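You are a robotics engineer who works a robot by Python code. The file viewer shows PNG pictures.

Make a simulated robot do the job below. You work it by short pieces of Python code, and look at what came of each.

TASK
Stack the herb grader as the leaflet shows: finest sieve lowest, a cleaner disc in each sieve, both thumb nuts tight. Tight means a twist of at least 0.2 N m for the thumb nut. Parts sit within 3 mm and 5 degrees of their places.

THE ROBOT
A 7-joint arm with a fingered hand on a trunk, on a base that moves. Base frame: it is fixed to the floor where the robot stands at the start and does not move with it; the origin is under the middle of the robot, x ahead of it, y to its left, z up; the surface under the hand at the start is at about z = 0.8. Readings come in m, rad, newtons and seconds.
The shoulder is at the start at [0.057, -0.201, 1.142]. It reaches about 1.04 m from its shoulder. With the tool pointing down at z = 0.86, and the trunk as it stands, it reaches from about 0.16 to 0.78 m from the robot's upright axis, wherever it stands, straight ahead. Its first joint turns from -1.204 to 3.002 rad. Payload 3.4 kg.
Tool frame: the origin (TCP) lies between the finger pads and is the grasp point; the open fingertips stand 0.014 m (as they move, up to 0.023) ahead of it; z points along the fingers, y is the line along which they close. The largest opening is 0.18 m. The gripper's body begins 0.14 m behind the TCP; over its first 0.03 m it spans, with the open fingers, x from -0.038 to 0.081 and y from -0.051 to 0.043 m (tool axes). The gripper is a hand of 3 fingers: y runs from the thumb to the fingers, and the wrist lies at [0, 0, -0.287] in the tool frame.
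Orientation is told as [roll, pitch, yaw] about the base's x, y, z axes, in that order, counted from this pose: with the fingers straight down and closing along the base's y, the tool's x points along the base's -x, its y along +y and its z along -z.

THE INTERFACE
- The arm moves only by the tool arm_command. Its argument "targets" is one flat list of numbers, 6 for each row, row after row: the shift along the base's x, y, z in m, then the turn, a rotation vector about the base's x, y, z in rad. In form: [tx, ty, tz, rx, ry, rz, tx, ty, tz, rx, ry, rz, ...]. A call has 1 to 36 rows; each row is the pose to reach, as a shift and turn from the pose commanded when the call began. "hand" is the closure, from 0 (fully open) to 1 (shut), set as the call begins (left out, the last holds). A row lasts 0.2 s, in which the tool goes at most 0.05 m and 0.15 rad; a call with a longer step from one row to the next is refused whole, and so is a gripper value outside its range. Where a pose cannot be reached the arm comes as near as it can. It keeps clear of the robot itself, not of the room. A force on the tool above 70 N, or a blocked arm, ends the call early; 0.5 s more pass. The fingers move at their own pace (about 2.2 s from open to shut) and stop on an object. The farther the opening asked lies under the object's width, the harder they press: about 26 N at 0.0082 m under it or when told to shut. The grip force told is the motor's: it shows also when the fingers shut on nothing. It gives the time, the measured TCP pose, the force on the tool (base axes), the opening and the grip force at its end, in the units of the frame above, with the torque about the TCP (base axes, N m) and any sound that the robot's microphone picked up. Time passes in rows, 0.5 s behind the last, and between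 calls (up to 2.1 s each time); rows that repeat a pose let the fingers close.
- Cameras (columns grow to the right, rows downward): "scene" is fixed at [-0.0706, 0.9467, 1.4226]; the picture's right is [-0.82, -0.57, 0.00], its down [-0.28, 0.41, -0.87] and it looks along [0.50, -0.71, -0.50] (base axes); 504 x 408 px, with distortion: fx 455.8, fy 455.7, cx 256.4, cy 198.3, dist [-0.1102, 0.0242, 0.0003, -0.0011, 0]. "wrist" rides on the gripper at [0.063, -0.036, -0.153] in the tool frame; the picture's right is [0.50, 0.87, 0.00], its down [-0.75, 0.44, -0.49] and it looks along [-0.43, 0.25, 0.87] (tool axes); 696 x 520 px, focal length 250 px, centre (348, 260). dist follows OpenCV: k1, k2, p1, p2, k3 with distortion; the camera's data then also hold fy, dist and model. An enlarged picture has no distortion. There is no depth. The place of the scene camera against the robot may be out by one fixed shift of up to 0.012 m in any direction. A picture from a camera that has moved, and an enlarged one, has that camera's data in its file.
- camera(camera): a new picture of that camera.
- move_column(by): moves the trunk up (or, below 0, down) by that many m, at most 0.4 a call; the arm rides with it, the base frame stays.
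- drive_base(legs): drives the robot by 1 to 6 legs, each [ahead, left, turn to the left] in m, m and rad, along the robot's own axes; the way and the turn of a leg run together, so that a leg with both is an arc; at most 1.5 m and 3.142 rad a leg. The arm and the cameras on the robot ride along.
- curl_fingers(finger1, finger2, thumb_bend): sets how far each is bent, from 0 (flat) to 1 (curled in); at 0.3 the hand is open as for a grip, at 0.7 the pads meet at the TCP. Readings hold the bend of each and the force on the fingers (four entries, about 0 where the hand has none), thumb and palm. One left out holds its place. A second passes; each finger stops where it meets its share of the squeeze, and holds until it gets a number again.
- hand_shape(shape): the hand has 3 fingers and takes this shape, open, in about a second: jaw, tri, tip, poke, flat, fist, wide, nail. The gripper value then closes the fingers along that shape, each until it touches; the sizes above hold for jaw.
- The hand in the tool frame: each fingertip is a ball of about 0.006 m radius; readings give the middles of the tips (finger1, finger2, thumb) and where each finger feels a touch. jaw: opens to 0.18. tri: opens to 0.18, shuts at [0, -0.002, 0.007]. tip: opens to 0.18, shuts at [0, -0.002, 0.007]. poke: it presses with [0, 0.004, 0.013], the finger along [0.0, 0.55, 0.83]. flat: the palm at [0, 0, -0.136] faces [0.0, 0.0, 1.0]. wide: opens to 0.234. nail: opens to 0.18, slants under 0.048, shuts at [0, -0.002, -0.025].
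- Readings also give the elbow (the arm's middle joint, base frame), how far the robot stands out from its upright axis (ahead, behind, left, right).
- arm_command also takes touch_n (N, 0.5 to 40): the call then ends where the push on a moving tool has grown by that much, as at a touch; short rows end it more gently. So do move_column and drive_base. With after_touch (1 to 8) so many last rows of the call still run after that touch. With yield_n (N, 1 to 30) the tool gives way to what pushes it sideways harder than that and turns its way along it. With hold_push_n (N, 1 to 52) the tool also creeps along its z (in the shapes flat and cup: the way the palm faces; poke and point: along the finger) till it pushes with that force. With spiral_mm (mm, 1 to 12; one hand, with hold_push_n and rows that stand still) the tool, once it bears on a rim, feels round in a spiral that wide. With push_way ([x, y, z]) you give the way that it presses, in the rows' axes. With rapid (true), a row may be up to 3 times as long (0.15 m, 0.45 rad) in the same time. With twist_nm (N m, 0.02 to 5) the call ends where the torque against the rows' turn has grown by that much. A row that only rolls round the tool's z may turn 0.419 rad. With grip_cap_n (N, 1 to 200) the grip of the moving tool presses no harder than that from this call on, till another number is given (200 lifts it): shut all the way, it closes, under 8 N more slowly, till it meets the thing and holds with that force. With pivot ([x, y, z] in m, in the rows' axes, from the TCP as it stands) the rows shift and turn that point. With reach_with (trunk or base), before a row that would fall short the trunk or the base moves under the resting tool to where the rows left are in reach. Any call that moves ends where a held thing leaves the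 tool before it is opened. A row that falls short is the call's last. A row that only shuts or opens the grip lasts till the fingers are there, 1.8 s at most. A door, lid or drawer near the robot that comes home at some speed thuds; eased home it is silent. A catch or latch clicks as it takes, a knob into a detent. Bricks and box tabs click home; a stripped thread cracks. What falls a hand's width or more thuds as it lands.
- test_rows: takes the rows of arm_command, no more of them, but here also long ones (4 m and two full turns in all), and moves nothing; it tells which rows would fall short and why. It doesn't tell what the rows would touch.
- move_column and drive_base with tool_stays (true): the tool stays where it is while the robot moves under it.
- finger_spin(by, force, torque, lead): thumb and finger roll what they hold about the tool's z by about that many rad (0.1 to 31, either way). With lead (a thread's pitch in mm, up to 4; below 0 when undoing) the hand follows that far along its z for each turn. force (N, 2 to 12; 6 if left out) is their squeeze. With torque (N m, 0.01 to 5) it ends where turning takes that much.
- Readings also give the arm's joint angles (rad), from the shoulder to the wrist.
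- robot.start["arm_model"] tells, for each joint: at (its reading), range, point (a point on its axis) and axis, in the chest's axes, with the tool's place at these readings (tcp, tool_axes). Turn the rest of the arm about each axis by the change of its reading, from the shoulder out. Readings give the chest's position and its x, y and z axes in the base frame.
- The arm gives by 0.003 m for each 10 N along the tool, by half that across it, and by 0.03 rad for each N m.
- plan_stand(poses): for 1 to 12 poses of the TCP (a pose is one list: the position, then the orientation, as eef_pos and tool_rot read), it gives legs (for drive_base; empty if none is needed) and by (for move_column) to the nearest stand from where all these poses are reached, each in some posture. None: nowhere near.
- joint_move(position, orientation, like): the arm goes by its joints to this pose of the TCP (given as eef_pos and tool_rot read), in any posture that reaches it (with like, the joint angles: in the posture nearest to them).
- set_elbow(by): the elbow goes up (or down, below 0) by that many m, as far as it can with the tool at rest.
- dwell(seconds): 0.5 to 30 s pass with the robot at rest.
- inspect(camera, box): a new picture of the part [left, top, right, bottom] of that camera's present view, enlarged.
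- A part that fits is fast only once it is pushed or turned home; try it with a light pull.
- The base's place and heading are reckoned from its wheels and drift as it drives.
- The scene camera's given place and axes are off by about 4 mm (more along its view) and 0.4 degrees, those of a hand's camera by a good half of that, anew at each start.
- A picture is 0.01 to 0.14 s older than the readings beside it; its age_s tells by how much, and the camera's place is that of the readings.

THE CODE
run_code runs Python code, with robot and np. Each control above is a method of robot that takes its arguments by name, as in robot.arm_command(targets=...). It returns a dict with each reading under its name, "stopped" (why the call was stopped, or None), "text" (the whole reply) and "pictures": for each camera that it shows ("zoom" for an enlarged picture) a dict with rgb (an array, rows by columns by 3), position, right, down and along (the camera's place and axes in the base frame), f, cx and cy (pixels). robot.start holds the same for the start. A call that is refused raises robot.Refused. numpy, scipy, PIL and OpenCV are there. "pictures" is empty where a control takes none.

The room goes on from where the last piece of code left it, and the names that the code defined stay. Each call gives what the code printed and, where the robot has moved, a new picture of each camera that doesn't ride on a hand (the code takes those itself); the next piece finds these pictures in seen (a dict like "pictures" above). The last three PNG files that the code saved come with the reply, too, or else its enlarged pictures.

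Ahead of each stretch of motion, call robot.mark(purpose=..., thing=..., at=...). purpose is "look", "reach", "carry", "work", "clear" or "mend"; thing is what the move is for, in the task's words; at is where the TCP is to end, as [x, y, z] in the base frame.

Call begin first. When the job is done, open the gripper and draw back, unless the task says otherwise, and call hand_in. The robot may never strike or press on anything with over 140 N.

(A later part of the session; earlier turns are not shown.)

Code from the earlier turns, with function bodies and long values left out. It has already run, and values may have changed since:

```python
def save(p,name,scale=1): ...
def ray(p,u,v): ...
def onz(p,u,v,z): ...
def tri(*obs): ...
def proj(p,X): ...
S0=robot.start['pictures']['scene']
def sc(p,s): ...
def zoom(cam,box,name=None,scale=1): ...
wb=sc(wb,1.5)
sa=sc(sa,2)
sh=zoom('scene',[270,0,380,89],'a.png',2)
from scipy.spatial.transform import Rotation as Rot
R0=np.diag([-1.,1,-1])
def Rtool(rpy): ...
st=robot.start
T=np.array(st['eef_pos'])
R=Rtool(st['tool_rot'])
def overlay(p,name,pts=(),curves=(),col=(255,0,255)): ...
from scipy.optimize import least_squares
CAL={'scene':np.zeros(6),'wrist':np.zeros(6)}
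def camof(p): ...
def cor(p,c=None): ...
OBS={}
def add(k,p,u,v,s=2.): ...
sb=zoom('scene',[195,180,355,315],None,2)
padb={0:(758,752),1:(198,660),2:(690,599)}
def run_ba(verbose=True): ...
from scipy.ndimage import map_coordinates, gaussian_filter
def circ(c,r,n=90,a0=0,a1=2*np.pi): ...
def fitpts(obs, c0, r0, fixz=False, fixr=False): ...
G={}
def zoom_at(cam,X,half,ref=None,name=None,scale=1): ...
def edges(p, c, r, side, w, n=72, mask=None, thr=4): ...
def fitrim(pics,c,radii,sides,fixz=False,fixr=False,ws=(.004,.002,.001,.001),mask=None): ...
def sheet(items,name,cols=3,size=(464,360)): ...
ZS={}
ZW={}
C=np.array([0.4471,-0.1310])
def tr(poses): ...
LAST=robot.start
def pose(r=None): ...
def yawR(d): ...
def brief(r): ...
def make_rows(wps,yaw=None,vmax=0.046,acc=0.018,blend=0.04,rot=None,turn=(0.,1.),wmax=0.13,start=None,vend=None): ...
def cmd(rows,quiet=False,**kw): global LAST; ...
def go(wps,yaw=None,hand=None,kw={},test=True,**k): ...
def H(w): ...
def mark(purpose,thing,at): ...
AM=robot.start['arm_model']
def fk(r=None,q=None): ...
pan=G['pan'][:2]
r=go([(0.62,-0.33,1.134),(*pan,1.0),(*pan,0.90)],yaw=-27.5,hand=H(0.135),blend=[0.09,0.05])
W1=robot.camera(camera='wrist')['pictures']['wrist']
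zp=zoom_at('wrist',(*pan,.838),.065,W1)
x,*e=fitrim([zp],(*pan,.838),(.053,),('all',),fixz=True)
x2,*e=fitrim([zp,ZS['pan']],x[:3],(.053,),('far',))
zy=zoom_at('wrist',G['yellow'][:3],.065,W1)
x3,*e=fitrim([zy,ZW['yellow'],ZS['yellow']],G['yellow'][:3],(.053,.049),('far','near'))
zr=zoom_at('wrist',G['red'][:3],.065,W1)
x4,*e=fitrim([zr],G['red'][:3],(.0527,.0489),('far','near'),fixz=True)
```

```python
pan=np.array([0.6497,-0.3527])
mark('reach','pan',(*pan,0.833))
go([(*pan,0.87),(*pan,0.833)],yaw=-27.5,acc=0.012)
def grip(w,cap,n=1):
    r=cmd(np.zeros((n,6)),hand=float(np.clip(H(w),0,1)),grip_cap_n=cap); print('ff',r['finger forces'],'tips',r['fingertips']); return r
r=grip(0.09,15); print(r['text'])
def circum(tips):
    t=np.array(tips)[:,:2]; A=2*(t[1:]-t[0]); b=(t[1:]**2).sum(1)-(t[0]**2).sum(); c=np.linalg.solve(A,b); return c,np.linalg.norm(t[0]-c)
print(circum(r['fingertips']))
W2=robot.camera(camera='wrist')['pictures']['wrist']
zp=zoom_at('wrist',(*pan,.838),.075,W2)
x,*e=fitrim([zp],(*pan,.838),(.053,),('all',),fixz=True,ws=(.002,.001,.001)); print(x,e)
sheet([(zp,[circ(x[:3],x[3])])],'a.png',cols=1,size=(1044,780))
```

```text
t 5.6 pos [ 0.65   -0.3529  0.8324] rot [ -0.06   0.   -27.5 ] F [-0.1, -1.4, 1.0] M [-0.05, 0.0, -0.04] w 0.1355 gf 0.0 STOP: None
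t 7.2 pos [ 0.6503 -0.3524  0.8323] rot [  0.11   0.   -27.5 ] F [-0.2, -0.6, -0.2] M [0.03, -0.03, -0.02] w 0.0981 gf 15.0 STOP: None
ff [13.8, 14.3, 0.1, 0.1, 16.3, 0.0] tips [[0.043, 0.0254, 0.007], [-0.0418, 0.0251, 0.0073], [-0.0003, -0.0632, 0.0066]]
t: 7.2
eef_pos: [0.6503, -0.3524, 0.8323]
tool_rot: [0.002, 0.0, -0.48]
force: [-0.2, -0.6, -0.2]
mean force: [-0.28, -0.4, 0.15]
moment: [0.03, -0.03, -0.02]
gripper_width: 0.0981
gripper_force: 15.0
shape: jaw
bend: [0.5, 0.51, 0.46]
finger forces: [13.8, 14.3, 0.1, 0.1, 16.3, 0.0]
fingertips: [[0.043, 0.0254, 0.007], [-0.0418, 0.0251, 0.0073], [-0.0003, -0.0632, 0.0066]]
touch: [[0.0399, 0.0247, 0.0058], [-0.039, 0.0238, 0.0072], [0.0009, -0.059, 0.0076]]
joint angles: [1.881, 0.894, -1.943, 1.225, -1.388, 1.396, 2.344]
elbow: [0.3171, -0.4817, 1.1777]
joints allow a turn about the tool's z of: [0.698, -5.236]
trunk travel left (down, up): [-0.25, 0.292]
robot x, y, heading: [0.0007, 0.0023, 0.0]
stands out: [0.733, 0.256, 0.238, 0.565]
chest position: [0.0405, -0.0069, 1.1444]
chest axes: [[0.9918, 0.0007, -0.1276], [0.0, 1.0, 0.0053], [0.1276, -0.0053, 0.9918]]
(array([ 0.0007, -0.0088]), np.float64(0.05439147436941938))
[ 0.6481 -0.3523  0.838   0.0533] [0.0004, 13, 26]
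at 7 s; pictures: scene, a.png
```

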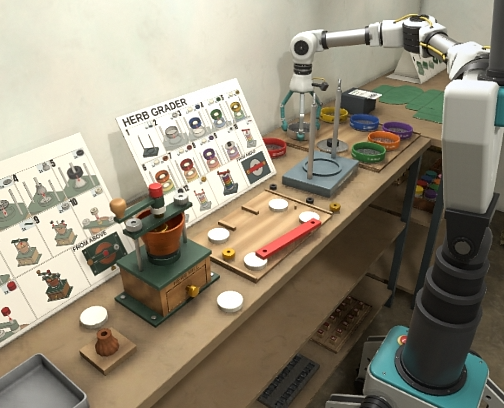

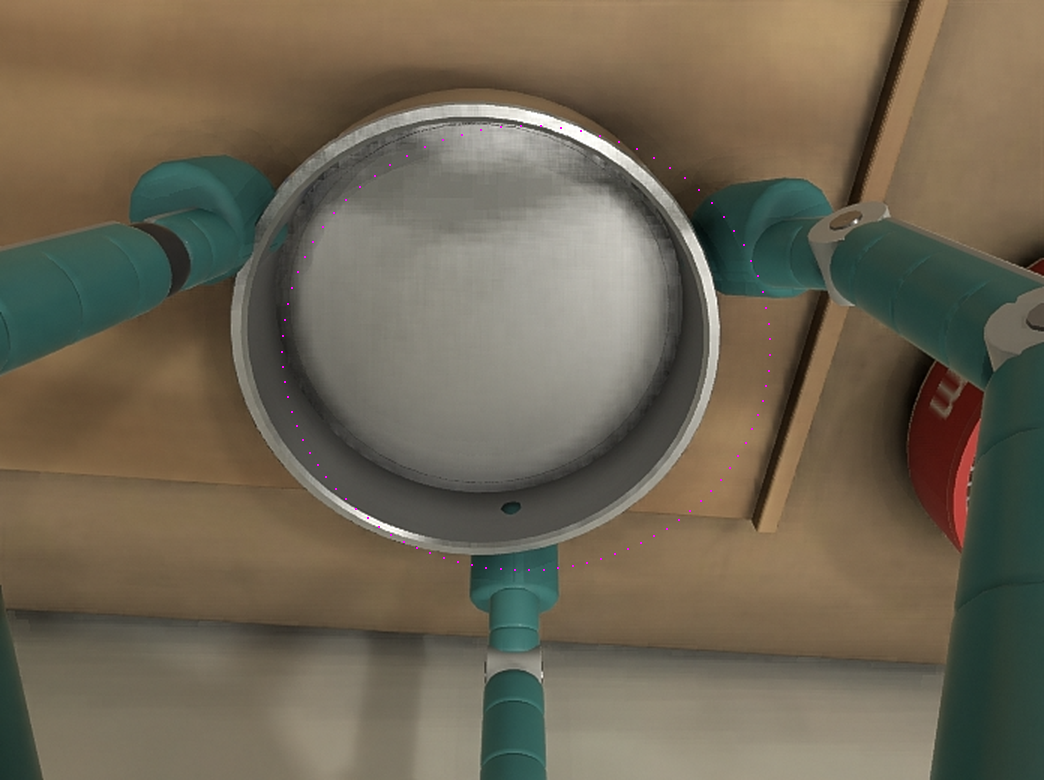

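```python
def held_off(r=None):
    r=r or LAST; c,rad=circum(r['fingertips']); p,Rr=pose(r); return (Rr.as_matrix()@R0@np.array([c[0],c[1],0]))[:2],rad
off,_=held_off(); print(off)
tgt=C-off
mark('carry','pan',(*tgt,0.856))
go([(*pan,1.125),(*tgt,1.125)],yaw=-27.5,blend=0.10,kw=dict(grip_cap_n=8))
print(LAST['finger forces'],held_off(),LAST['joint angles'],LAST['elbow'])
W3=robot.camera(camera='wrist')['pictures']['wrist']; save(W3,'a.png',1.5)
zoom('scene',[270,30,380,130],'b.png',2);
```

```text
[-0.0047 -0.0075]
t 10.8 pos [ 0.4501 -0.124   1.1247] rot [ -0.29   0.29 -27.5 ] F [0.3, 0.5, -1.7] M [0.02, 0.01, -0.01] w 0.0991 gf 8.3 STOP: None
[7.4, 7.7, 0.0, 0.1, 8.1, 0.0] (array([-0.0053, -0.0068]), np.float64(0.054801044736604285)) [2.529, 0.707, -1.95, 1.752, -0.941, 1.67, 3.004] [0.2748, -0.4284, 1.3636]
at 11 s; pictures: scene, a.png, b.png
```

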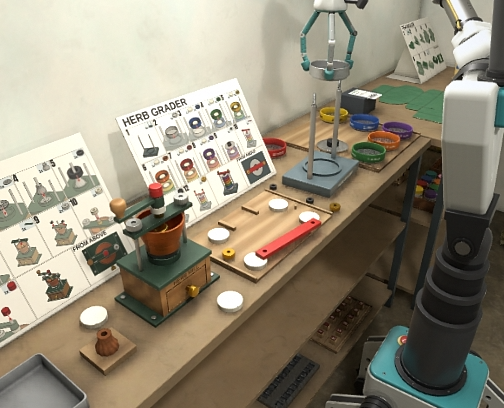

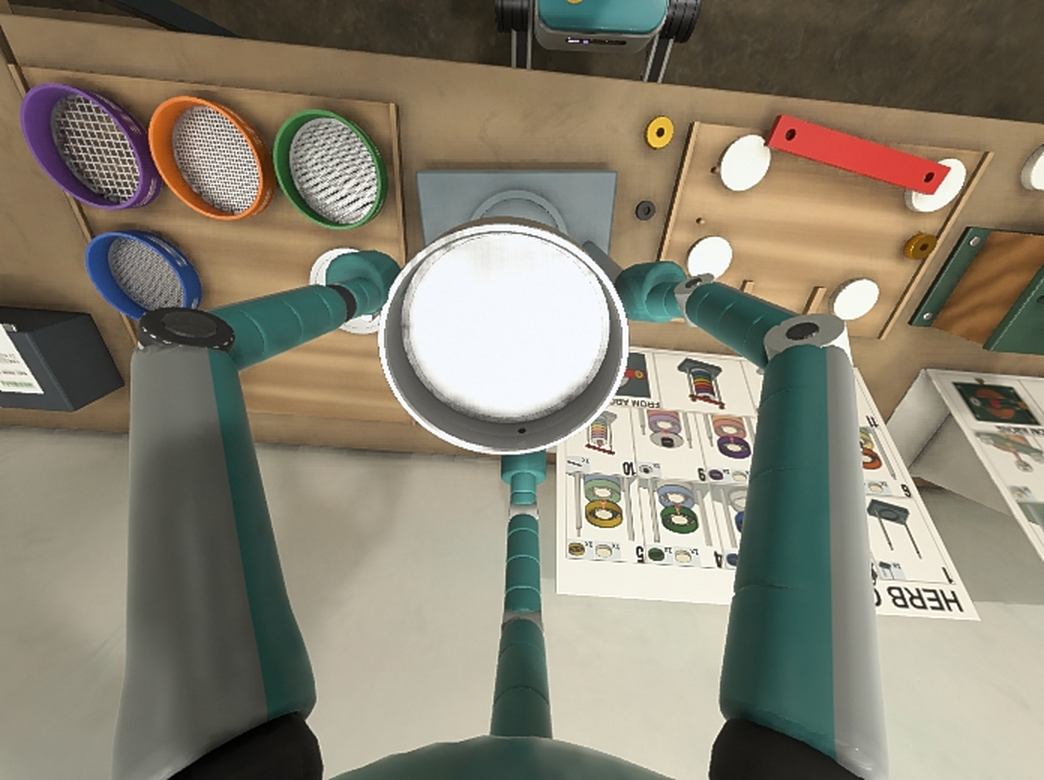

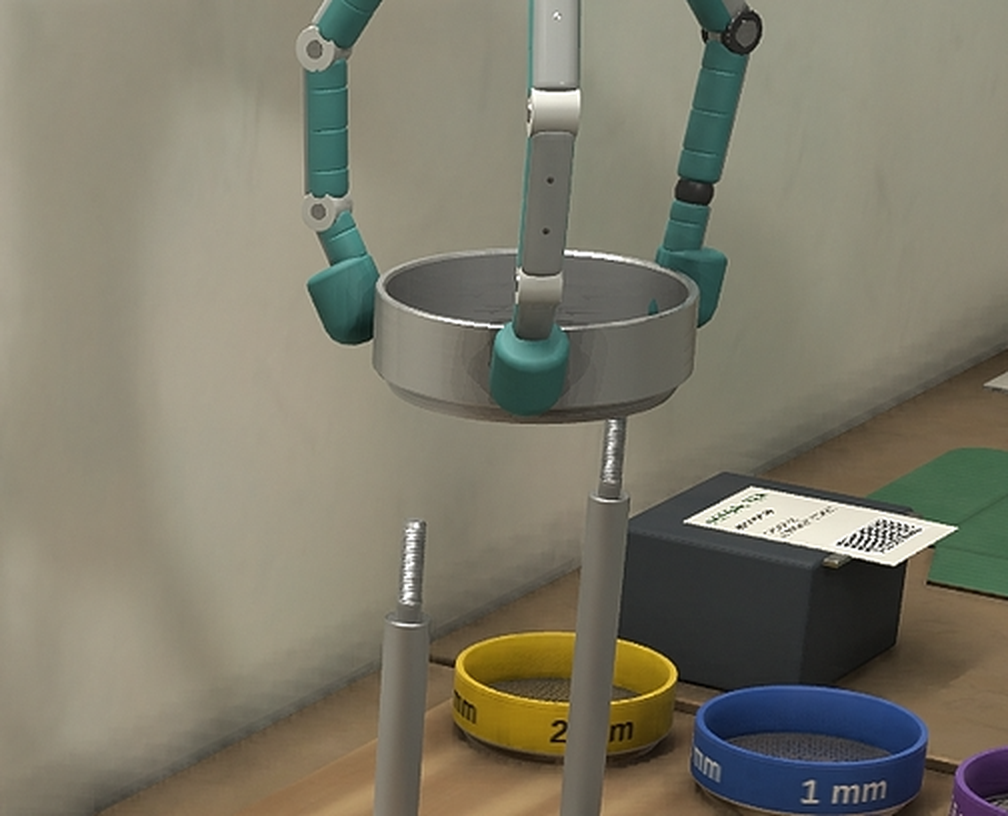

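```python
p3,_=pose(); c0=np.array([*(p3[:2]+held_off()[0]),p3[2]+0.005])
zp=zoom_at('wrist',c0,.065,W3); zs=zoom_at('scene',c0,.065,S0)
x,*e=fitrim([zp,zs],c0,(.0527,),('far',),ws=(.003,.002,.001,.001)); print(x,e,x[:3]-p3)
items=[(zp,[circ(x[:3],x[3])]),(zs,[circ(x[:3],x[3])])]
Z3={}
for k in['green','orange','purple','blue']:
    Z3[k]=zoom_at('wrist',G[k][:3],.065,W3)
    for pics in ([Z3[k]],[Z3[k],ZS[k]]):
        y,*e=fitrim(pics,(*G[k][:2],.838),(.0527,.049),('far','near'),fixz=len(pics)==1,ws=(.003,.002,.001,.001)); print(k,y,e)
    G[k]=y; items.append((Z3[k],[circ(y[:3],y[3],50),circ(y[:3],y[4],50)]))
sheet(items,'a.png')
w3b=zoom('wrist',[410,60,690,260],'b.png',2)
```

```text
[ 0.4455 -0.1314  1.1306  0.0522] [0.00014, 73, 78] [-0.0046 -0.0074  0.0059]
green [ 0.3836 -0.3242  0.838   0.0525  0.0467] [5e-05, 51, 64]
green [ 0.3836 -0.3241  0.8384  0.0524  0.0489] [9e-05, 96, 118]
orange [ 0.3776 -0.4442  0.838   0.0507  0.0459] [0.00018, 40, 56]
orange [ 0.3774 -0.447   0.8386  0.0511  0.0508] [0.0002, 54, 77]
purple [ 0.373  -0.563   0.838   0.0507  0.0483] [0.00027, 31, 54]
purple [ 0.372  -0.5655  0.8393  0.0512  0.051 ] [0.00025, 63, 88]
blue [ 0.5026 -0.5671  0.838   0.0527  0.0455] [8e-05, 43, 53]
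blue [ 0.5007 -0.5687  0.8381  0.0534  0.0478] [0.00019, 67, 85]
at 11 s; pictures: a.png, b.png
```

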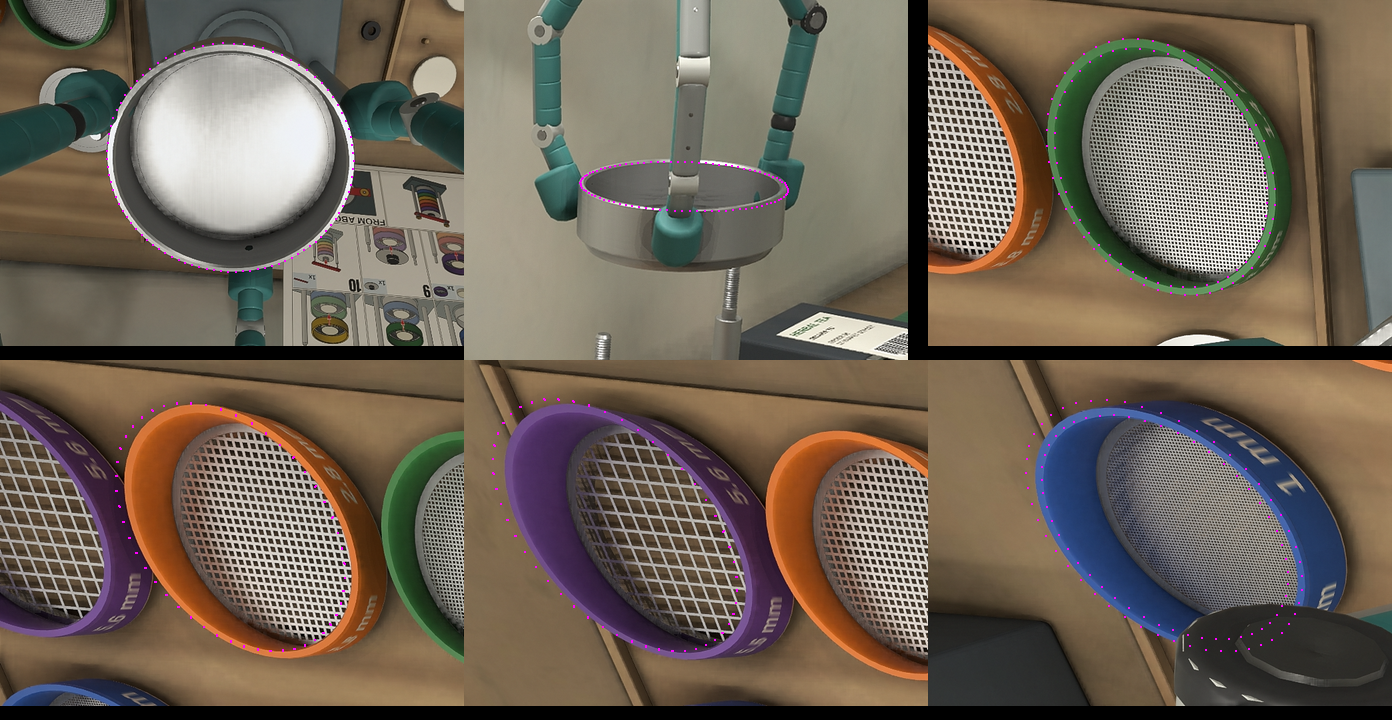

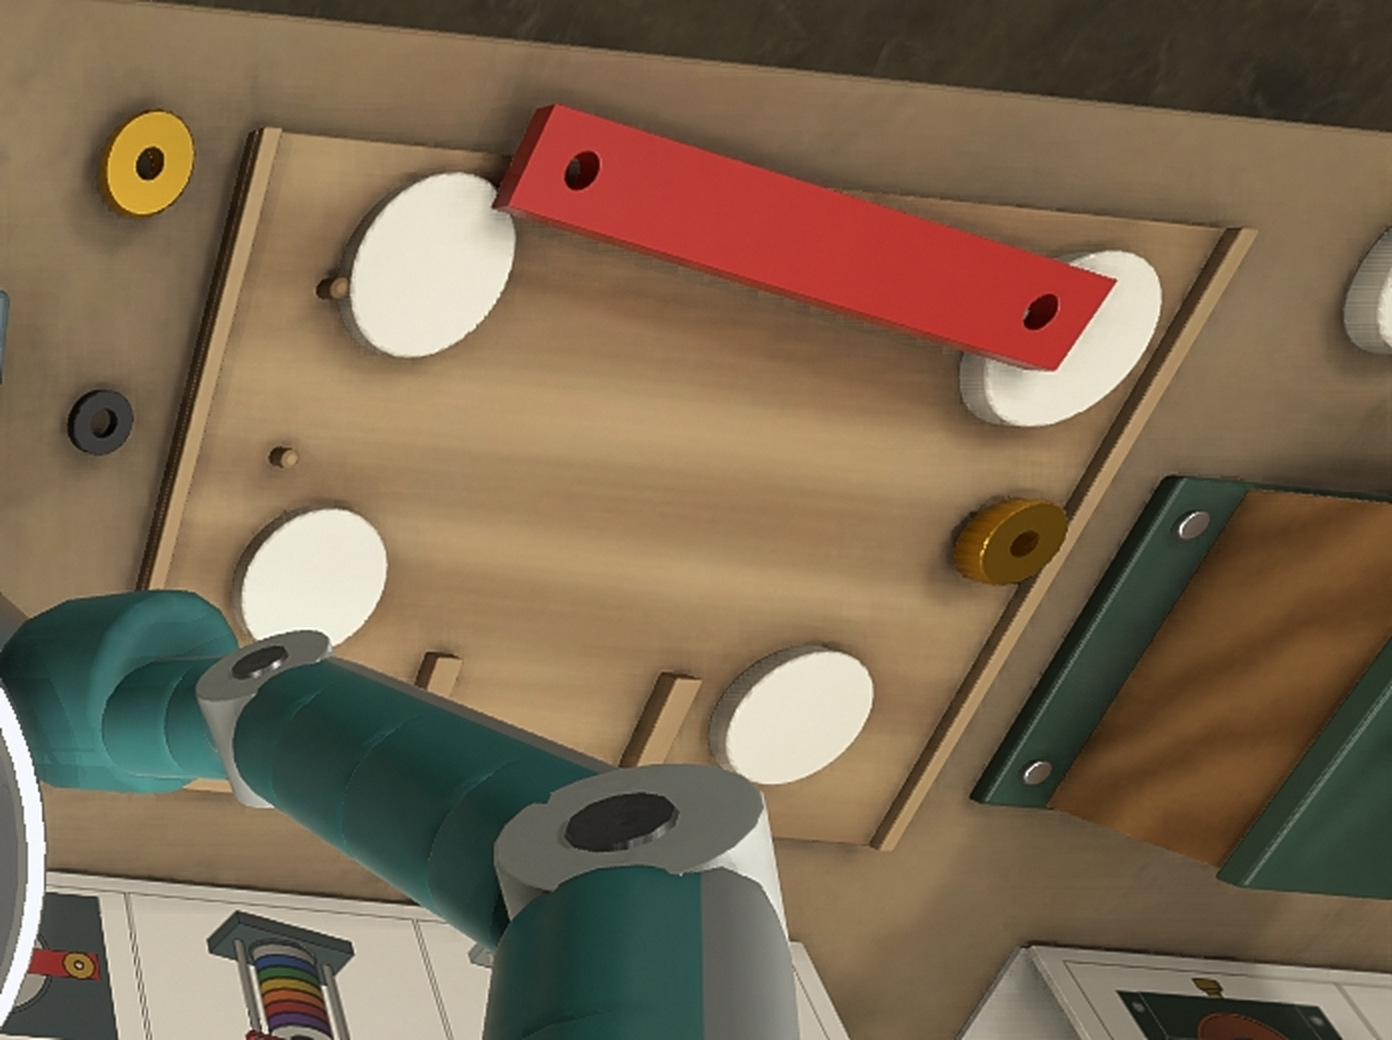

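```python
for k,uv in {'nut1':(150,162),'sp1':(104,423),'barhole1':(582,171),'d1':(797,715),'peg':(289,459),'barcorner':(510,206)}.items(): add(k,w3b,*uv,2.5)
for k,(a,b) in {'barhole2':((1041,311),(440,424)),'nut2':((1025,544),(224,429)),'bc2':((554,104),(780,251)),'bc3':((1056,369),(383,434)),'bc4':((1117,280),(433,462))}.items(): add(k,w3b,*a,2.5); add(k,sb,*b)
def lock(p,c,radii,sides,span=.005):
    # per-picture lock onto the rim: coarse search, then edge points
    q=cor(p); img=p.setdefault('_g',gaussian_filter(np.asarray(p['rgb'],float),(1,1,0)))
    gy,gx=np.gradient(img,axis=(0,1)); gm=np.minimum(np.sqrt((gx**2+gy**2).sum(2)),25); gm=gaussian_filter(gm,1)
    pts=[]
    for r,s in zip(radii,sides):
        X=circ(c,r,120); d=((X-np.array(c))*(X-q['position'])).sum(1); pts.append(X[(d>0) if s=='far' else (d<0) if s=='near' else np.ones(len(X),bool)])
    pts=np.concatenate(pts); best=(-1,)
    for dx in np.arange(-span,span+1e-9,span/10):
        for dy in np.arange(-span,span+1e-9,span/10):
            uv=proj(q,pts+[dx,dy,0]); v=map_coordinates(gm,[uv[:,1],uv[:,0]],order=1,cval=0).mean()
            if v>best[0]: best=(v,dx,dy)
    c=np.array(c)+[best[1],best[2],0]
    x,*e=fitrim([p],c,radii,sides,fixz=True,ws=(.0012,.001))
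    E=[]
    for i,s in enumerate(sides):
        uv=edges(p,x[:3],x[3+i],s,.001); uv=[w for w in uv if abs(np.linalg.norm(onz(q,*w,x[2])[:2]-x[:2])-x[3+i])<.0005]; E.append(np.array(uv))
    return x,E,e
RIM={}
items=[]
for k in ['green','orange','purple','blue','yellow','red']:
    pics=[ZS[k]]+[D[k] for D in(ZW,Z3) if k in D]+({'yellow':[zy],'red':[zr]}.get(k,[]))
    for p in pics:
        x,E,e=lock(p,(*G[k][:2],.832 if k=='red' else .838),(.0525,.049),('far','near')); print(k,camof(p),x,e); RIM.setdefault(k,[]).append((p,E)); items.append((p,[circ(x[:3],x[3],50),circ(x[:3],x[4],50)]))
sheet(items,'a.png',cols=4,size=(380,290))
```

```text
green scene [ 0.3847 -0.3289  0.838   0.0527  0.0494] [0.00012, 59, 68]
green wrist [ 0.3836 -0.3248  0.838   0.0527  0.0489] [7e-05, 59, 68]
green wrist [ 0.3836 -0.3242  0.838   0.0525  0.0488] [5e-05, 58, 67]
orange scene [ 0.3799 -0.4493  0.838   0.0528  0.0497] [0.00016, 59, 61]
orange wrist [ 0.3799 -0.4446  0.838   0.0513  0.0483] [0.00011, 24, 30]
orange wrist [ 0.3791 -0.4433  0.838   0.0524  0.0488] [7e-05, 57, 65]
purple scene [ 0.3746 -0.5681  0.838   0.0529  0.0493] [0.00011, 48, 52]
purple wrist [ 0.3745 -0.5621  0.838   0.0524  0.0491] [0.00011, 57, 69]
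blue scene [ 0.5035 -0.5752  0.838   0.0526  0.0497] [0.00015, 59, 63]
blue wrist [ 0.502  -0.5684  0.838   0.0524  0.0495] [0.0001, 33, 37]
blue wrist [ 0.5026 -0.5672  0.838   0.0525  0.0491] [0.00012, 46, 57]
yellow scene [ 0.6295 -0.5758  0.838   0.0534  0.0485] [0.00017, 35, 41]
yellow wrist [ 0.6299 -0.5733  0.838   0.0527  0.0493] [5e-05, 48, 48]
yellow wrist [ 0.629  -0.5735  0.838   0.0528  0.0484] [6e-05, 42, 53]
red scene [ 0.6664 -0.1886  0.832   0.0529  0.0496] [0.00012, 48, 51]
red wrist [ 0.6666 -0.1888  0.832   0.0525  0.0489] [8e-05, 66, 67]
red wrist [ 0.6656 -0.188   0.832   0.0525  0.0491] [7e-05, 39, 48]
at 11 s; pictures: a.png
```

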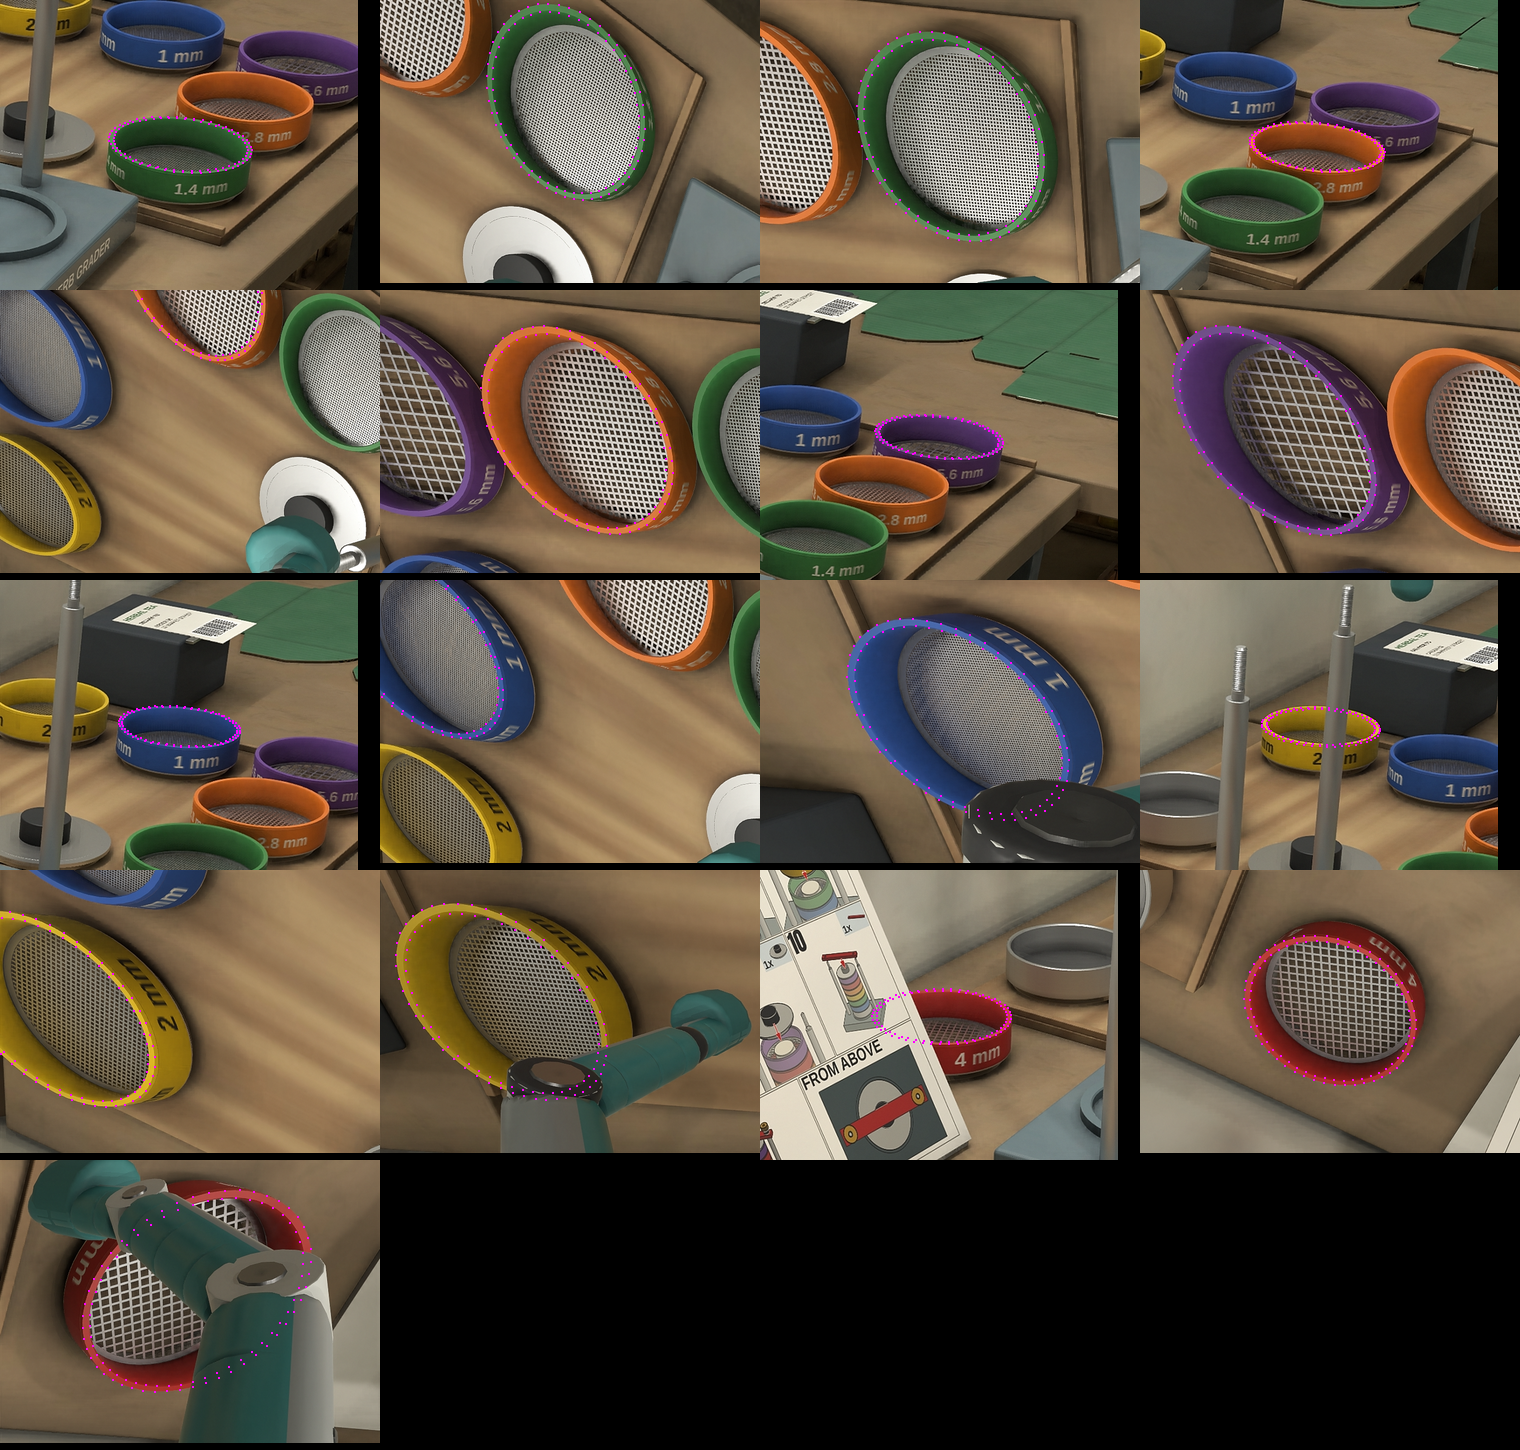

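```python
def addcirc(k,p,x,s=1.):
    add(k,p,*proj(cor(p),x[:3])[0],s)
for k in RIM:
    OBS.pop('S'+k,None)
    for p,E in RIM[k]:
        x,_,e=lock(p,(*G[k][:2],.832 if k=='red' else .838),(.0525,.049),('far','near')); addcirc('S'+k,p,x,1.0 if e[2]>45 else 2.5)
OBS.pop('ring c',None)
for p in (wb,sa):
    x,_,e=lock(p,(*C,.837),(.0568,),('all',),span=.003); print('ring',x,e); addcirc('ring',p,x,1.5)
for p in (zp,zs):
    x,_,e=lock(p,(0.4455,-0.1314,1.1306),(.0523,),('far',),span=.003); print('held',x,e); addcirc('heldpan',p,x,1.5)
def viewkey(p): return tuple(np.round(p['position'],4))
def run_ba(verbose=True,extra=None):
    keys=[k for k in OBS if len(OBS[k])>1]
    views=sorted({viewkey(p) for k in keys for p,*_ in OBS[k] if camof(p)=='wrist'}); nv=len(views)
    X0=[tri(*[(cor(p),u,v) for p,u,v,s in OBS[k]])[0] for k in keys]
    x0=np.concatenate([CAL['scene'],CAL['wrist'],[0.005],np.zeros(6*nv),np.ravel(X0)])
    def f(x,full=False):
        c={'scene':x[:6],'wrist':x[6:12]}; V=dict(zip(views,x[13:13+6*nv].reshape(-1,6))); X=x[13+6*nv:].reshape(-1,3); r=[]
        r+=list(x[:3]/0.009)+list(x[3:6]/0.005)+list(x[6:9]/0.002)+list(x[9:12]/0.003)+[(x[12]-0.005)/0.002]
        for v in V.values(): r+=list(v[:3]/0.0003)+list(v[3:]/0.0007)
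        cache={}; det={}
        for k,Xk in zip(keys,X):
            for p,u,v,s in OBS[k]:
                if id(p) not in cache: cache[id(p)]=cor(p,c[camof(p)]+V.get(viewkey(p),0))
                e=proj(cache[id(p)],Xk)[0]-[u,v]; r+=list(e/s); det.setdefault(k,[]).append(np.round(e,1).tolist())
        q=cor(sh,c['scene'])
        for i,uv in padb.items():
            t=np.array(st['fingertips'][i]); rad=t*[1,1,0]; rad/=np.linalg.norm(rad); t=t+rad*x[12]; t[2]=0.014
            r+=list((proj(q,T+R@t)[0]-uv)/6)
        D=dict(zip(keys,X))
        same=[('corner fl','corner bl'),('corner fl','corner fr'),('postL shoulder','postR shoulder'),('sp1','sp2'),('disc','d1'),('Sgreen','Sorange'),('Sgreen','Spurple'),('Sgreen','Sblue'),('Sgreen','Syellow')]
        r+=[(D[a][2]-D[b][2])/.0003 for a,b in same]
        if extra: r+=extra(D)
        return (det,V) if full else np.array(r)
    s=least_squares(f,x0,loss='soft_l1',x_scale=0.001,max_nfev=40)
    CAL['scene']=s.x[:6];CAL['wrist']=s.x[6:12]
    P=dict(zip(keys,s.x[13+6*nv:].reshape(-1,3)))
    if verbose:
        det,V=f(s.x,True); print(CAL,s.x[12],s.cost); print(np.array(list(V.values())))
        sd=np.sqrt(np.diag(np.linalg.inv(s.jac.T@s.jac))); print('sd',sd[:12])
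        for k in keys: print(k,P[k],det[k])
    return P
P=run_ba()
```

```text
ring [ 0.4477 -0.1308  0.837   0.0572] [6e-05, 72, 72]
ring [ 0.4493 -0.1354  0.837   0.0571] [0.00014, 43, 45]
held [ 0.4455 -0.1315  1.1306  0.0522] [0.00012, 54, 55]
held [ 0.4459 -0.1309  1.1306  0.0524] [0.00021, 24, 28]
{'scene': array([ 0.006 ,  0.0087,  0.0036, -0.005 , -0.0016,  0.0009]), 'wrist': array([ 0.0007,  0.0005,  0.0008, -0.0026, -0.0012,  0.002 ])} 0.004639788226264294 18.225496553699394
[[ 0.     -0.0001  0.0002  0.      0.0003 -0.0007]
 [-0.      0.0002 -0.0003 -0.0001 -0.0004  0.0005]
 [ 0.     -0.      0.     -0.     -0.      0.0002]]
sd [0.0027 0.0029 0.0035 0.0021 0.0018 0.0026 0.0013 0.0012 0.0012 0.0022
 0.0015 0.0022]
postL top [ 0.4441 -0.0505  1.0746] [[0.1, -0.9], [-1.5, -0.7]]
postL shoulder [ 0.4436 -0.0507  1.0425] [[-0.1, -0.0], [-0.0, 0.3]]
postR shoulder [ 0.4507 -0.2105  1.0425] [[0.1, -0.4], [-0.9, -0.7]]
nut1 [0.3329 0.0112 0.8157] [[-0.3, -0.2], [0.6, 0.8], [0.7, -0.6], [0.9, 1.3]]
sp1 [0.4054 0.0131 0.8104] [[0.4, 0.1], [-0.2, 1.6], [0.9, -0.8], [-0.4, 0.8]]
sp2 [0.526  0.0052 0.8104] [[0.0, 1.7], [0.5, 0.2], [0.6, -0.1]]
disc [0.4522 0.0942 0.8199] [[-0.7, 0.5], [0.4, 1.3]]
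peg [0.4131 0.0747 0.8188] [[1.4, 0.6], [0.7, 0.2], [-1.1, 0.7]]
corner fl [ 0.3692 -0.0305  0.8322] [[0.1, -1.0], [-1.1, -0.2]]
corner bl [ 0.5151 -0.0235  0.8321] [[0.6, 0.6], [0.5, -1.4]]
corner fr [ 0.3777 -0.235   0.8323] [[-0.5, -0.1], [-0.4, 2.7]]
barhole1 [0.3309 0.1353 0.8305] [[-0.8, -2.1], [-0.6, -0.2], [1.3, 0.5]]
d3 [0.3567 0.1047 0.8187] [[0.1, -0.5], [-0.5, -0.1]]
d1 [0.4913 0.2866 0.8198] [[0.2, -2.1], [1.8, -0.7], [1.2, 2.9]]
barcorner [0.3399 0.1171 0.8303] [[-3.9, -0.4], [-1.2, -0.2], [1.6, -1.8]]
leafTL [0.7375 0.3361 1.0655] [[-0.1, -0.1], [0.0, -0.1]]
leafTR [ 0.7149 -0.0814  1.0646] [[-0.8, -1.8], [0.2, -0.9]]
leafBR [ 0.5677 -0.0711  0.8053] [[-4.0, -0.9], [0.3, -2.5]]
barhole2 [0.3606 0.2915 0.8304] [[0.4, 1.3], [0.9, 0.3]]
nut2 [0.4279 0.3314 0.824 ] [[-0.1, -0.2], [-0.1, -0.1]]
bc2 [0.3153 0.1208 0.8299] [[0.1, 0.3], [0.3, 0.1]]
bc3 [0.3756 0.3064 0.8289] [[-0.1, -0.4], [-0.3, -0.1]]
bc4 [0.3512 0.3105 0.8296] [[0.0, 0.0], [0.0, 0.0]]
Sgreen [ 0.3838 -0.3229  0.841 ] [[0.3, 0.1], [0.1, 0.4], [-0.2, -0.1]]
Sorange [ 0.3792 -0.4414  0.841 ] [[-0.1, 0.3], [1.7, -1.1], [-0.2, 0.2]]
Spurple [ 0.3744 -0.5595  0.841 ] [[-0.1, -0.2], [0.0, -0.1]]
Sblue [ 0.5017 -0.565   0.841 ] [[-0.2, 0.5], [0.5, 1.8], [-0.3, -0.1]]
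Syellow [ 0.6286 -0.5703  0.8409] [[0.4, -2.1], [-0.2, 0.3], [0.1, -0.3]]
Sred [ 0.6661 -0.1882  0.8329] [[0.3, -0.1], [0.3, -0.1], [-0.1, 0.2]]
ring [ 0.4473 -0.1303  0.8406] [[-0.0, 0.1], [0.1, 0.0]]
heldpan [ 0.4463 -0.1311  1.1305] [[-0.0, -0.1], [-0.1, -0.1]]
at 11 s; pictures: none, as the robot has not moved
```

```python
C=np.array([0.4473,-0.1304])
off=np.array([-0.0043,-0.0072]); tgt=C-off
mark('carry','pan',(*tgt,0.856))
go([(*tgt,1.10),(*tgt,0.876)],yaw=-27.5,vmax=0.04,acc=0.012,turn=(0,.3))
print(held_off(),LAST['elbow'],LAST['joint angles'])
W4=robot.camera(camera='wrist')['pictures']['wrist']; save(W4,'a.png',1.5)
p4,_=pose(); c0=np.array([*(p4[:2]+off),p4[2]+0.006])
zp=zoom_at('wrist',c0,.075,W4); zs=zoom_at('scene',c0-[0,0,.02],.075,S0)
x,_,e=lock(zp,c0,(.0523,),('far',),span=.003); print(x,e,x[:3]-p4)
x2,_,e=lock(zs,c0,(.0523,),('far',),span=.003); print(x2,e)
sheet([(zp,[circ(x[:3],x[3]),circ((*C,.8403),.0571)]),(zs,[circ(x[:3],x[3]),circ((*C,.8403),.0571)])],'b.png',cols=2,size=(800,650))
```

```text
t 13.5 pos [ 0.4542 -0.1217  0.8755] rot [ -0.06  -0.17 -27.5 ] F [0.3, -0.7, -1.9] M [0.03, 0.02, -0.01] w 0.1002 gf 8.3 STOP: None
(array([-0.0051, -0.0058]), np.float64(0.05446371376645434)) [0.3152, -0.3769, 1.3679] [2.489, 0.525, -2.545, 2.014, -1.059, 0.923, 3.025]
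[ 0.4506 -0.1272  0.8815  0.0524] [6e-05, 53, 55] [-0.0036 -0.0055  0.006 ]
[ 0.4498 -0.1275  0.8815  0.0524] [0.0002, 16, 19]
at 14 s; pictures: scene, a.png, b.png
```

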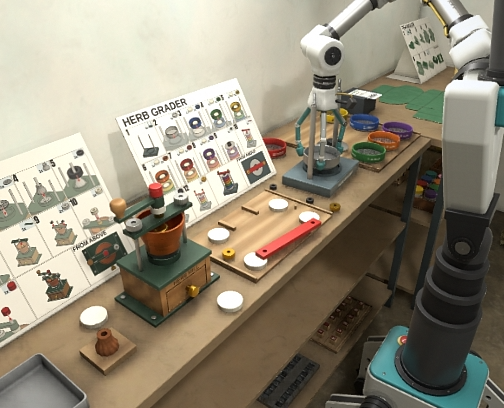

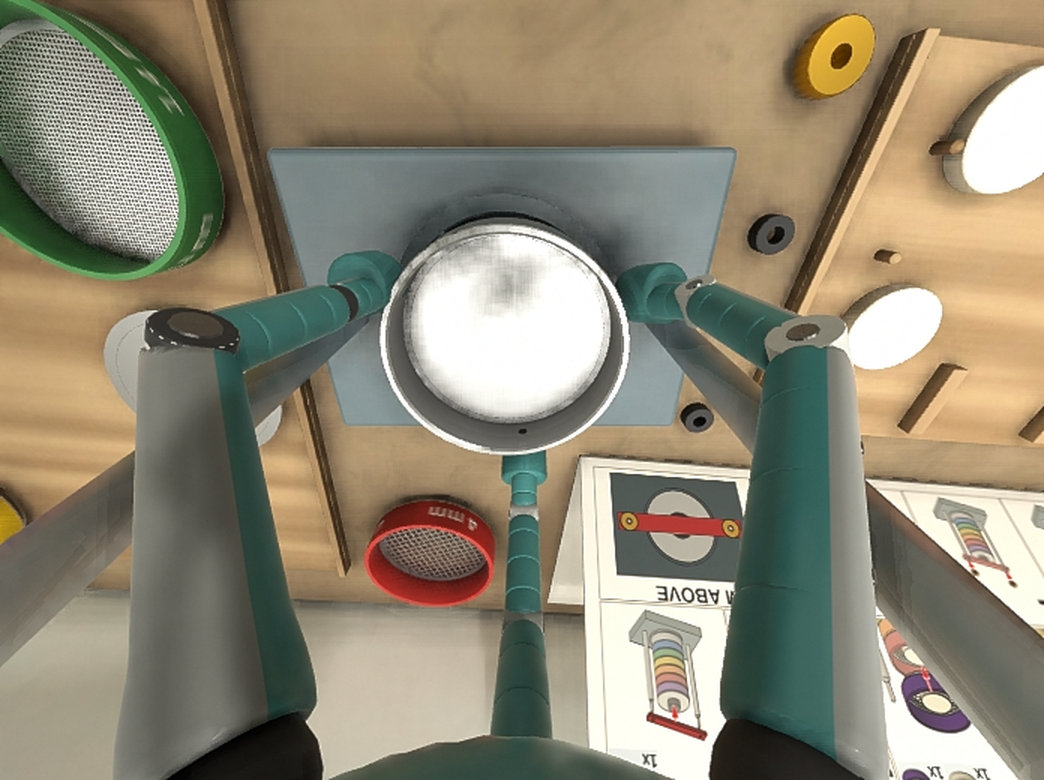

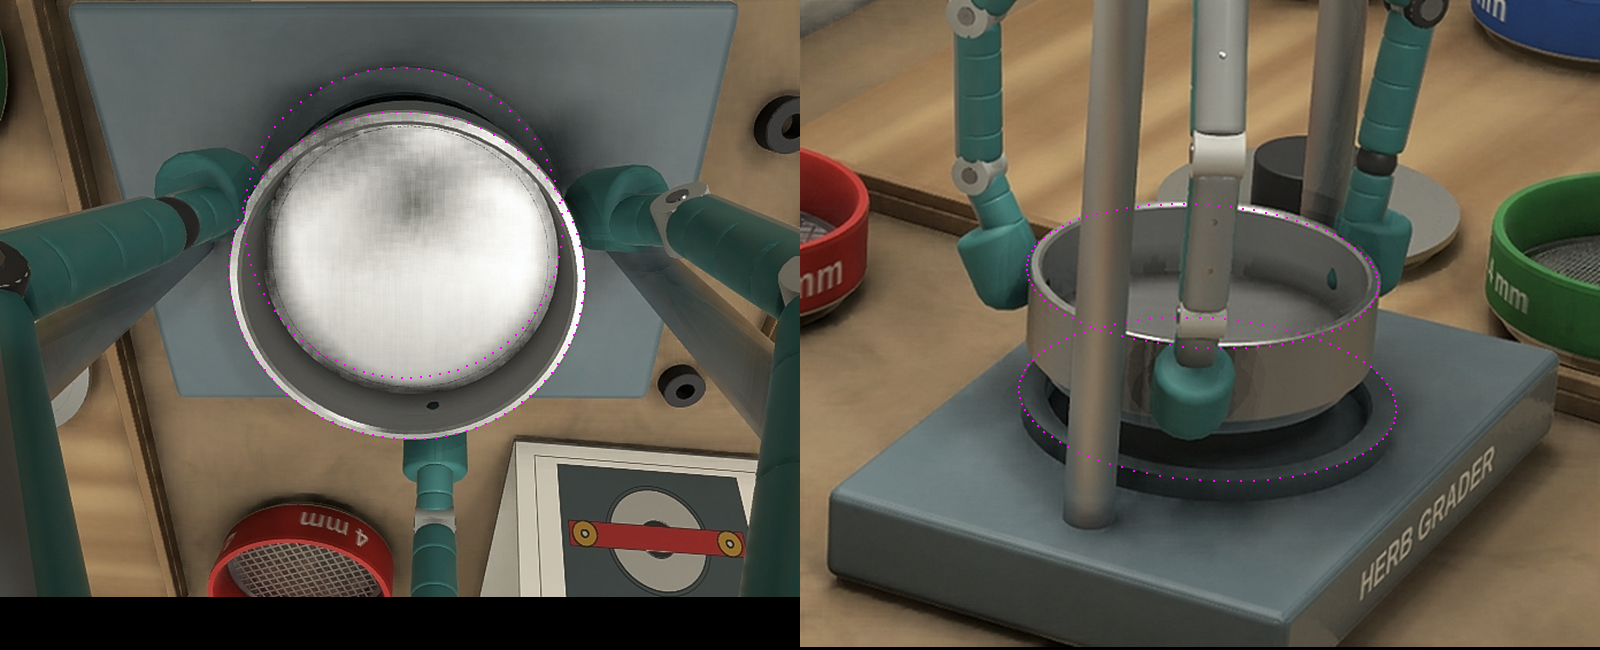

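```python
def seat(dxy,z1,z2,touch=4,yaw=None,step=0.004,**kw):
    p,r0=pose(); rv=((yawR(yaw) if yaw is not None else yawR(r0.as_euler('xyz',degrees=True)[2]))*r0.inv()).as_rotvec()
    n1=max(2,int(np.ceil(max(abs(p[2]-z1),np.linalg.norm(dxy))/step))); rows=[]
    for i in range(1,n1+1): u=i/n1; uu=1-(1-u)**2; rows.append([dxy[0]*uu,dxy[1]*uu,(z1-p[2])*u,*(rv*uu)])
    n2=max(1,int(np.ceil((z1-z2)/step)))
    for i in range(1,n2+1): rows.append([*dxy,z1-p[2]-(z1-z2)*i/n2,*rv])
    return cmd(rows,touch_n=touch,**kw)
r=seat(C-np.array([0.4503,-0.1273]),0.868,0.851,touch=4,yaw=-27.5); print(r['text'])
W5=robot.camera(camera='wrist')['pictures']['wrist']
p5,_=pose(); c0=np.array([*C,p5[2]+0.006])
zp=zoom_at('wrist',c0,.075,W5); zs=zoom_at('scene',c0-[0,0,.02],.075,S0)
x,_,e=lock(zp,c0,(.0523,),('far',),span=.003); print(x,e,x[:3]-p5)
sheet([(zp,[circ(x[:3],x[3])]),(zs,[circ(x[:3],x[3])])],'b.png',cols=2,size=(800,650))
```

```text
t 15.6 pos [ 0.451  -0.1237  0.8575] rot [  0.    0.4 -27.1] F [-1.2, 1.3, 0.3] M [-0.04, -0.02, -0.08] w 0.1001 gf 8.2 STOP: stopped in row 7: the force on the tool changed by as much as was asked; the commanded pose now lies on the row's line, as far along as the tool got
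t: 15.6
eef_pos: [0.451, -0.1237, 0.8575]
tool_rot: [0.0, 0.007, -0.473]
force: [-1.2, 1.3, 0.3]
moment: [-0.04, -0.02, -0.08]
gripper_width: 0.1001
gripper_force: 8.2
shape: jaw
bend: [0.5, 0.51, 0.45]
finger forces: [8.3, 7.9, 0.0, 0.0, 7.5, 0.0]
fingertips: [[0.0442, 0.0268, 0.0069], [-0.0414, 0.0272, 0.0067], [0.0003, -0.0619, 0.0065]]
touch: [[0.0406, 0.0249, 0.0074], [-0.0391, 0.0254, 0.0065], [-0.0007, -0.0579, 0.0072]]
joint angles: [2.459, 0.534, -2.559, 2.018, -1.086, 0.894, 3.021]
elbow: [0.3216, -0.3813, 1.3559]
joints allow a turn about the tool's z of: [0.0, -6.109]
trunk travel left (down, up): [-0.25, 0.292]
robot x, y, heading: [0.0006, 0.0023, 0.0]
stands out: [0.566, 0.255, 0.238, 0.468]
chest position: [0.0407, -0.0035, 1.1435]
chest axes: [[0.992, 0.0004, -0.1262], [0.0, 1.0, 0.0032], [0.1262, -0.0032, 0.992]]
stopped in row 7: the force on the tool changed by as much as was asked; the commanded pose now lies on the row's line, as far along as the tool got
[ 0.4473 -0.1312  0.8635  0.0522] [6e-05, 54, 56] [-0.0037 -0.0075  0.006 ]
at 16 s; pictures: scene, b.png
```

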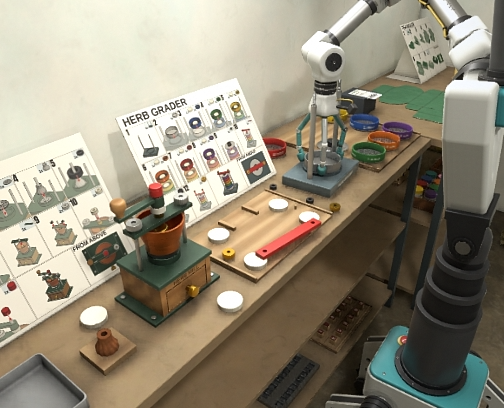

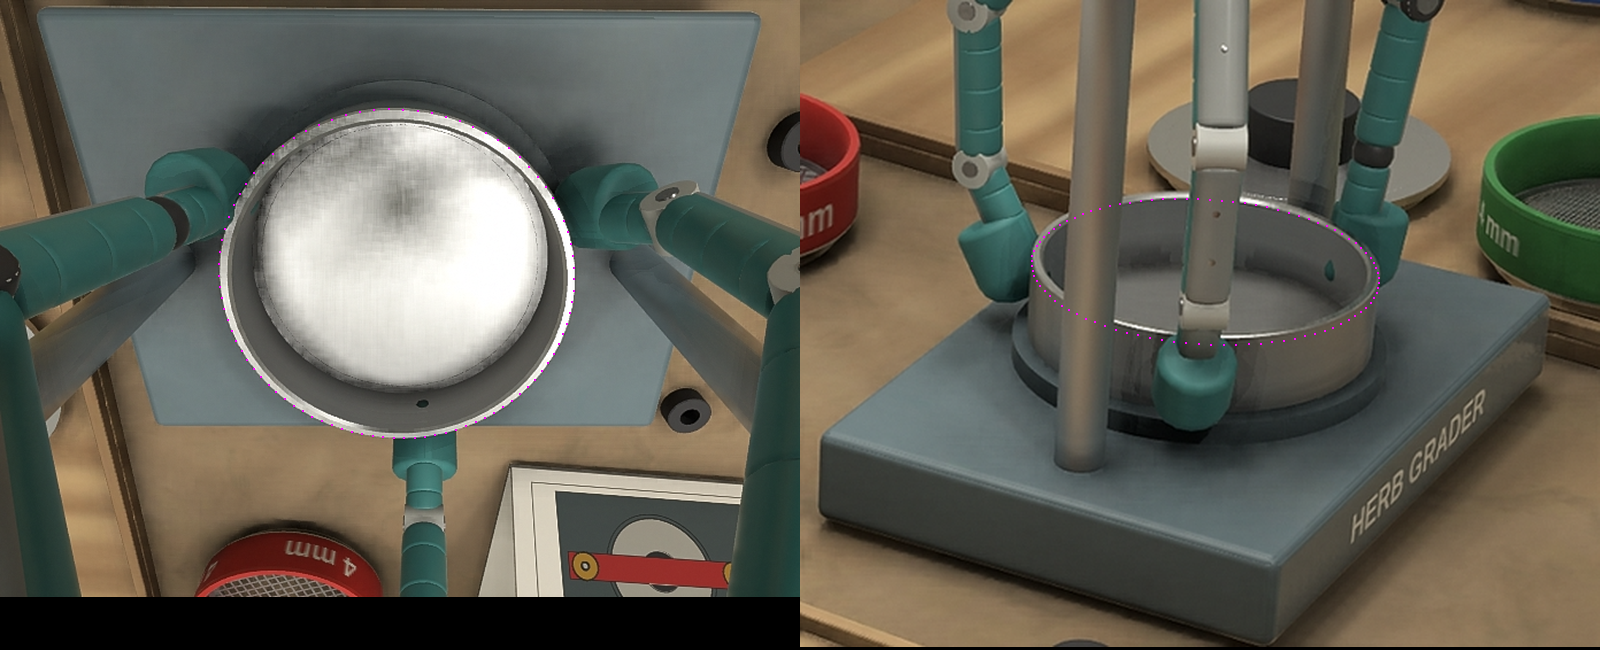

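```python
SV={k:P['S'+k].copy() for k in['blue','green','yellow','orange','red','purple']}
p,_=pose()
mark('clear','pan',(*p[:2],1.12))
LAST=robot.hand_shape(shape='tri'); brief(LAST); print(LAST['fingertips'])
b=SV['blue'][:2]
mark('reach','blue 1 mm sieve',(*b,0.834))
go([(*p[:2],1.13),(0.485,-0.42,1.13),(*b,0.98),(*b,0.885)],yaw=-3,hand=H(0.128),blend=[0.05,0.1,0.05],turn=(.4,.9))
print(LAST['fingertips'],LAST['joint angles'])
def look_rim(c,radii=(.0525,.049),sides=('far','near'),half=.07,scene=False,span=.005,name='a.png'):
    W=robot.camera(camera='wrist')['pictures']['wrist']; z=zoom_at('wrist',c,half,W)
    x,_,e=lock(z,c,radii,sides,span); print('rim',x,e,'rel',x[:3]-pose()[0]); cur=[circ(x[:3],r,60) for r in x[3:]]
    items=[(z,cur),(W,cur)]
    if scene: items[1]=(zoom_at('scene',np.array(c)-[0,0,.01],half*1.2,S0),cur)
    sheet(items,name,cols=2,size=(696,540)); return x,z
x,zb=look_rim(SV['blue'])
```

```text
t 16.4 pos [ 0.4514 -0.1242  0.8572] rot [  0.11   0.52 -27.1 ] F [-0.9, 0.4, -0.3] M [0.02, -0.01, 0.0] w 0.1795 gf 0.1 STOP: None
[[0.0833, 0.0468, 0.0078], [-0.0808, 0.0471, 0.0074], [-0.0004, -0.0955, 0.0079]]
t 21.4 pos [ 0.5    -0.5663  0.8847] rot [ 0.34  0.   -2.92] F [0.3, 0.3, 0.6] M [-0.01, -0.01, -0.02] w 0.1263 gf 0.1 STOP: None
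[[0.0609, 0.035, 0.007], [-0.0606, 0.0357, 0.0068], [0.0004, -0.0705, 0.0071]] [2.293, 1.412, -2.171, 1.391, -1.482, 1.573, 1.574]
rim [ 0.4998 -0.5688  0.841   0.0521  0.0484] [2e-05, 70, 70] rel [-0.0002 -0.0025 -0.0437]
at 21 s; pictures: scene, a.png
```

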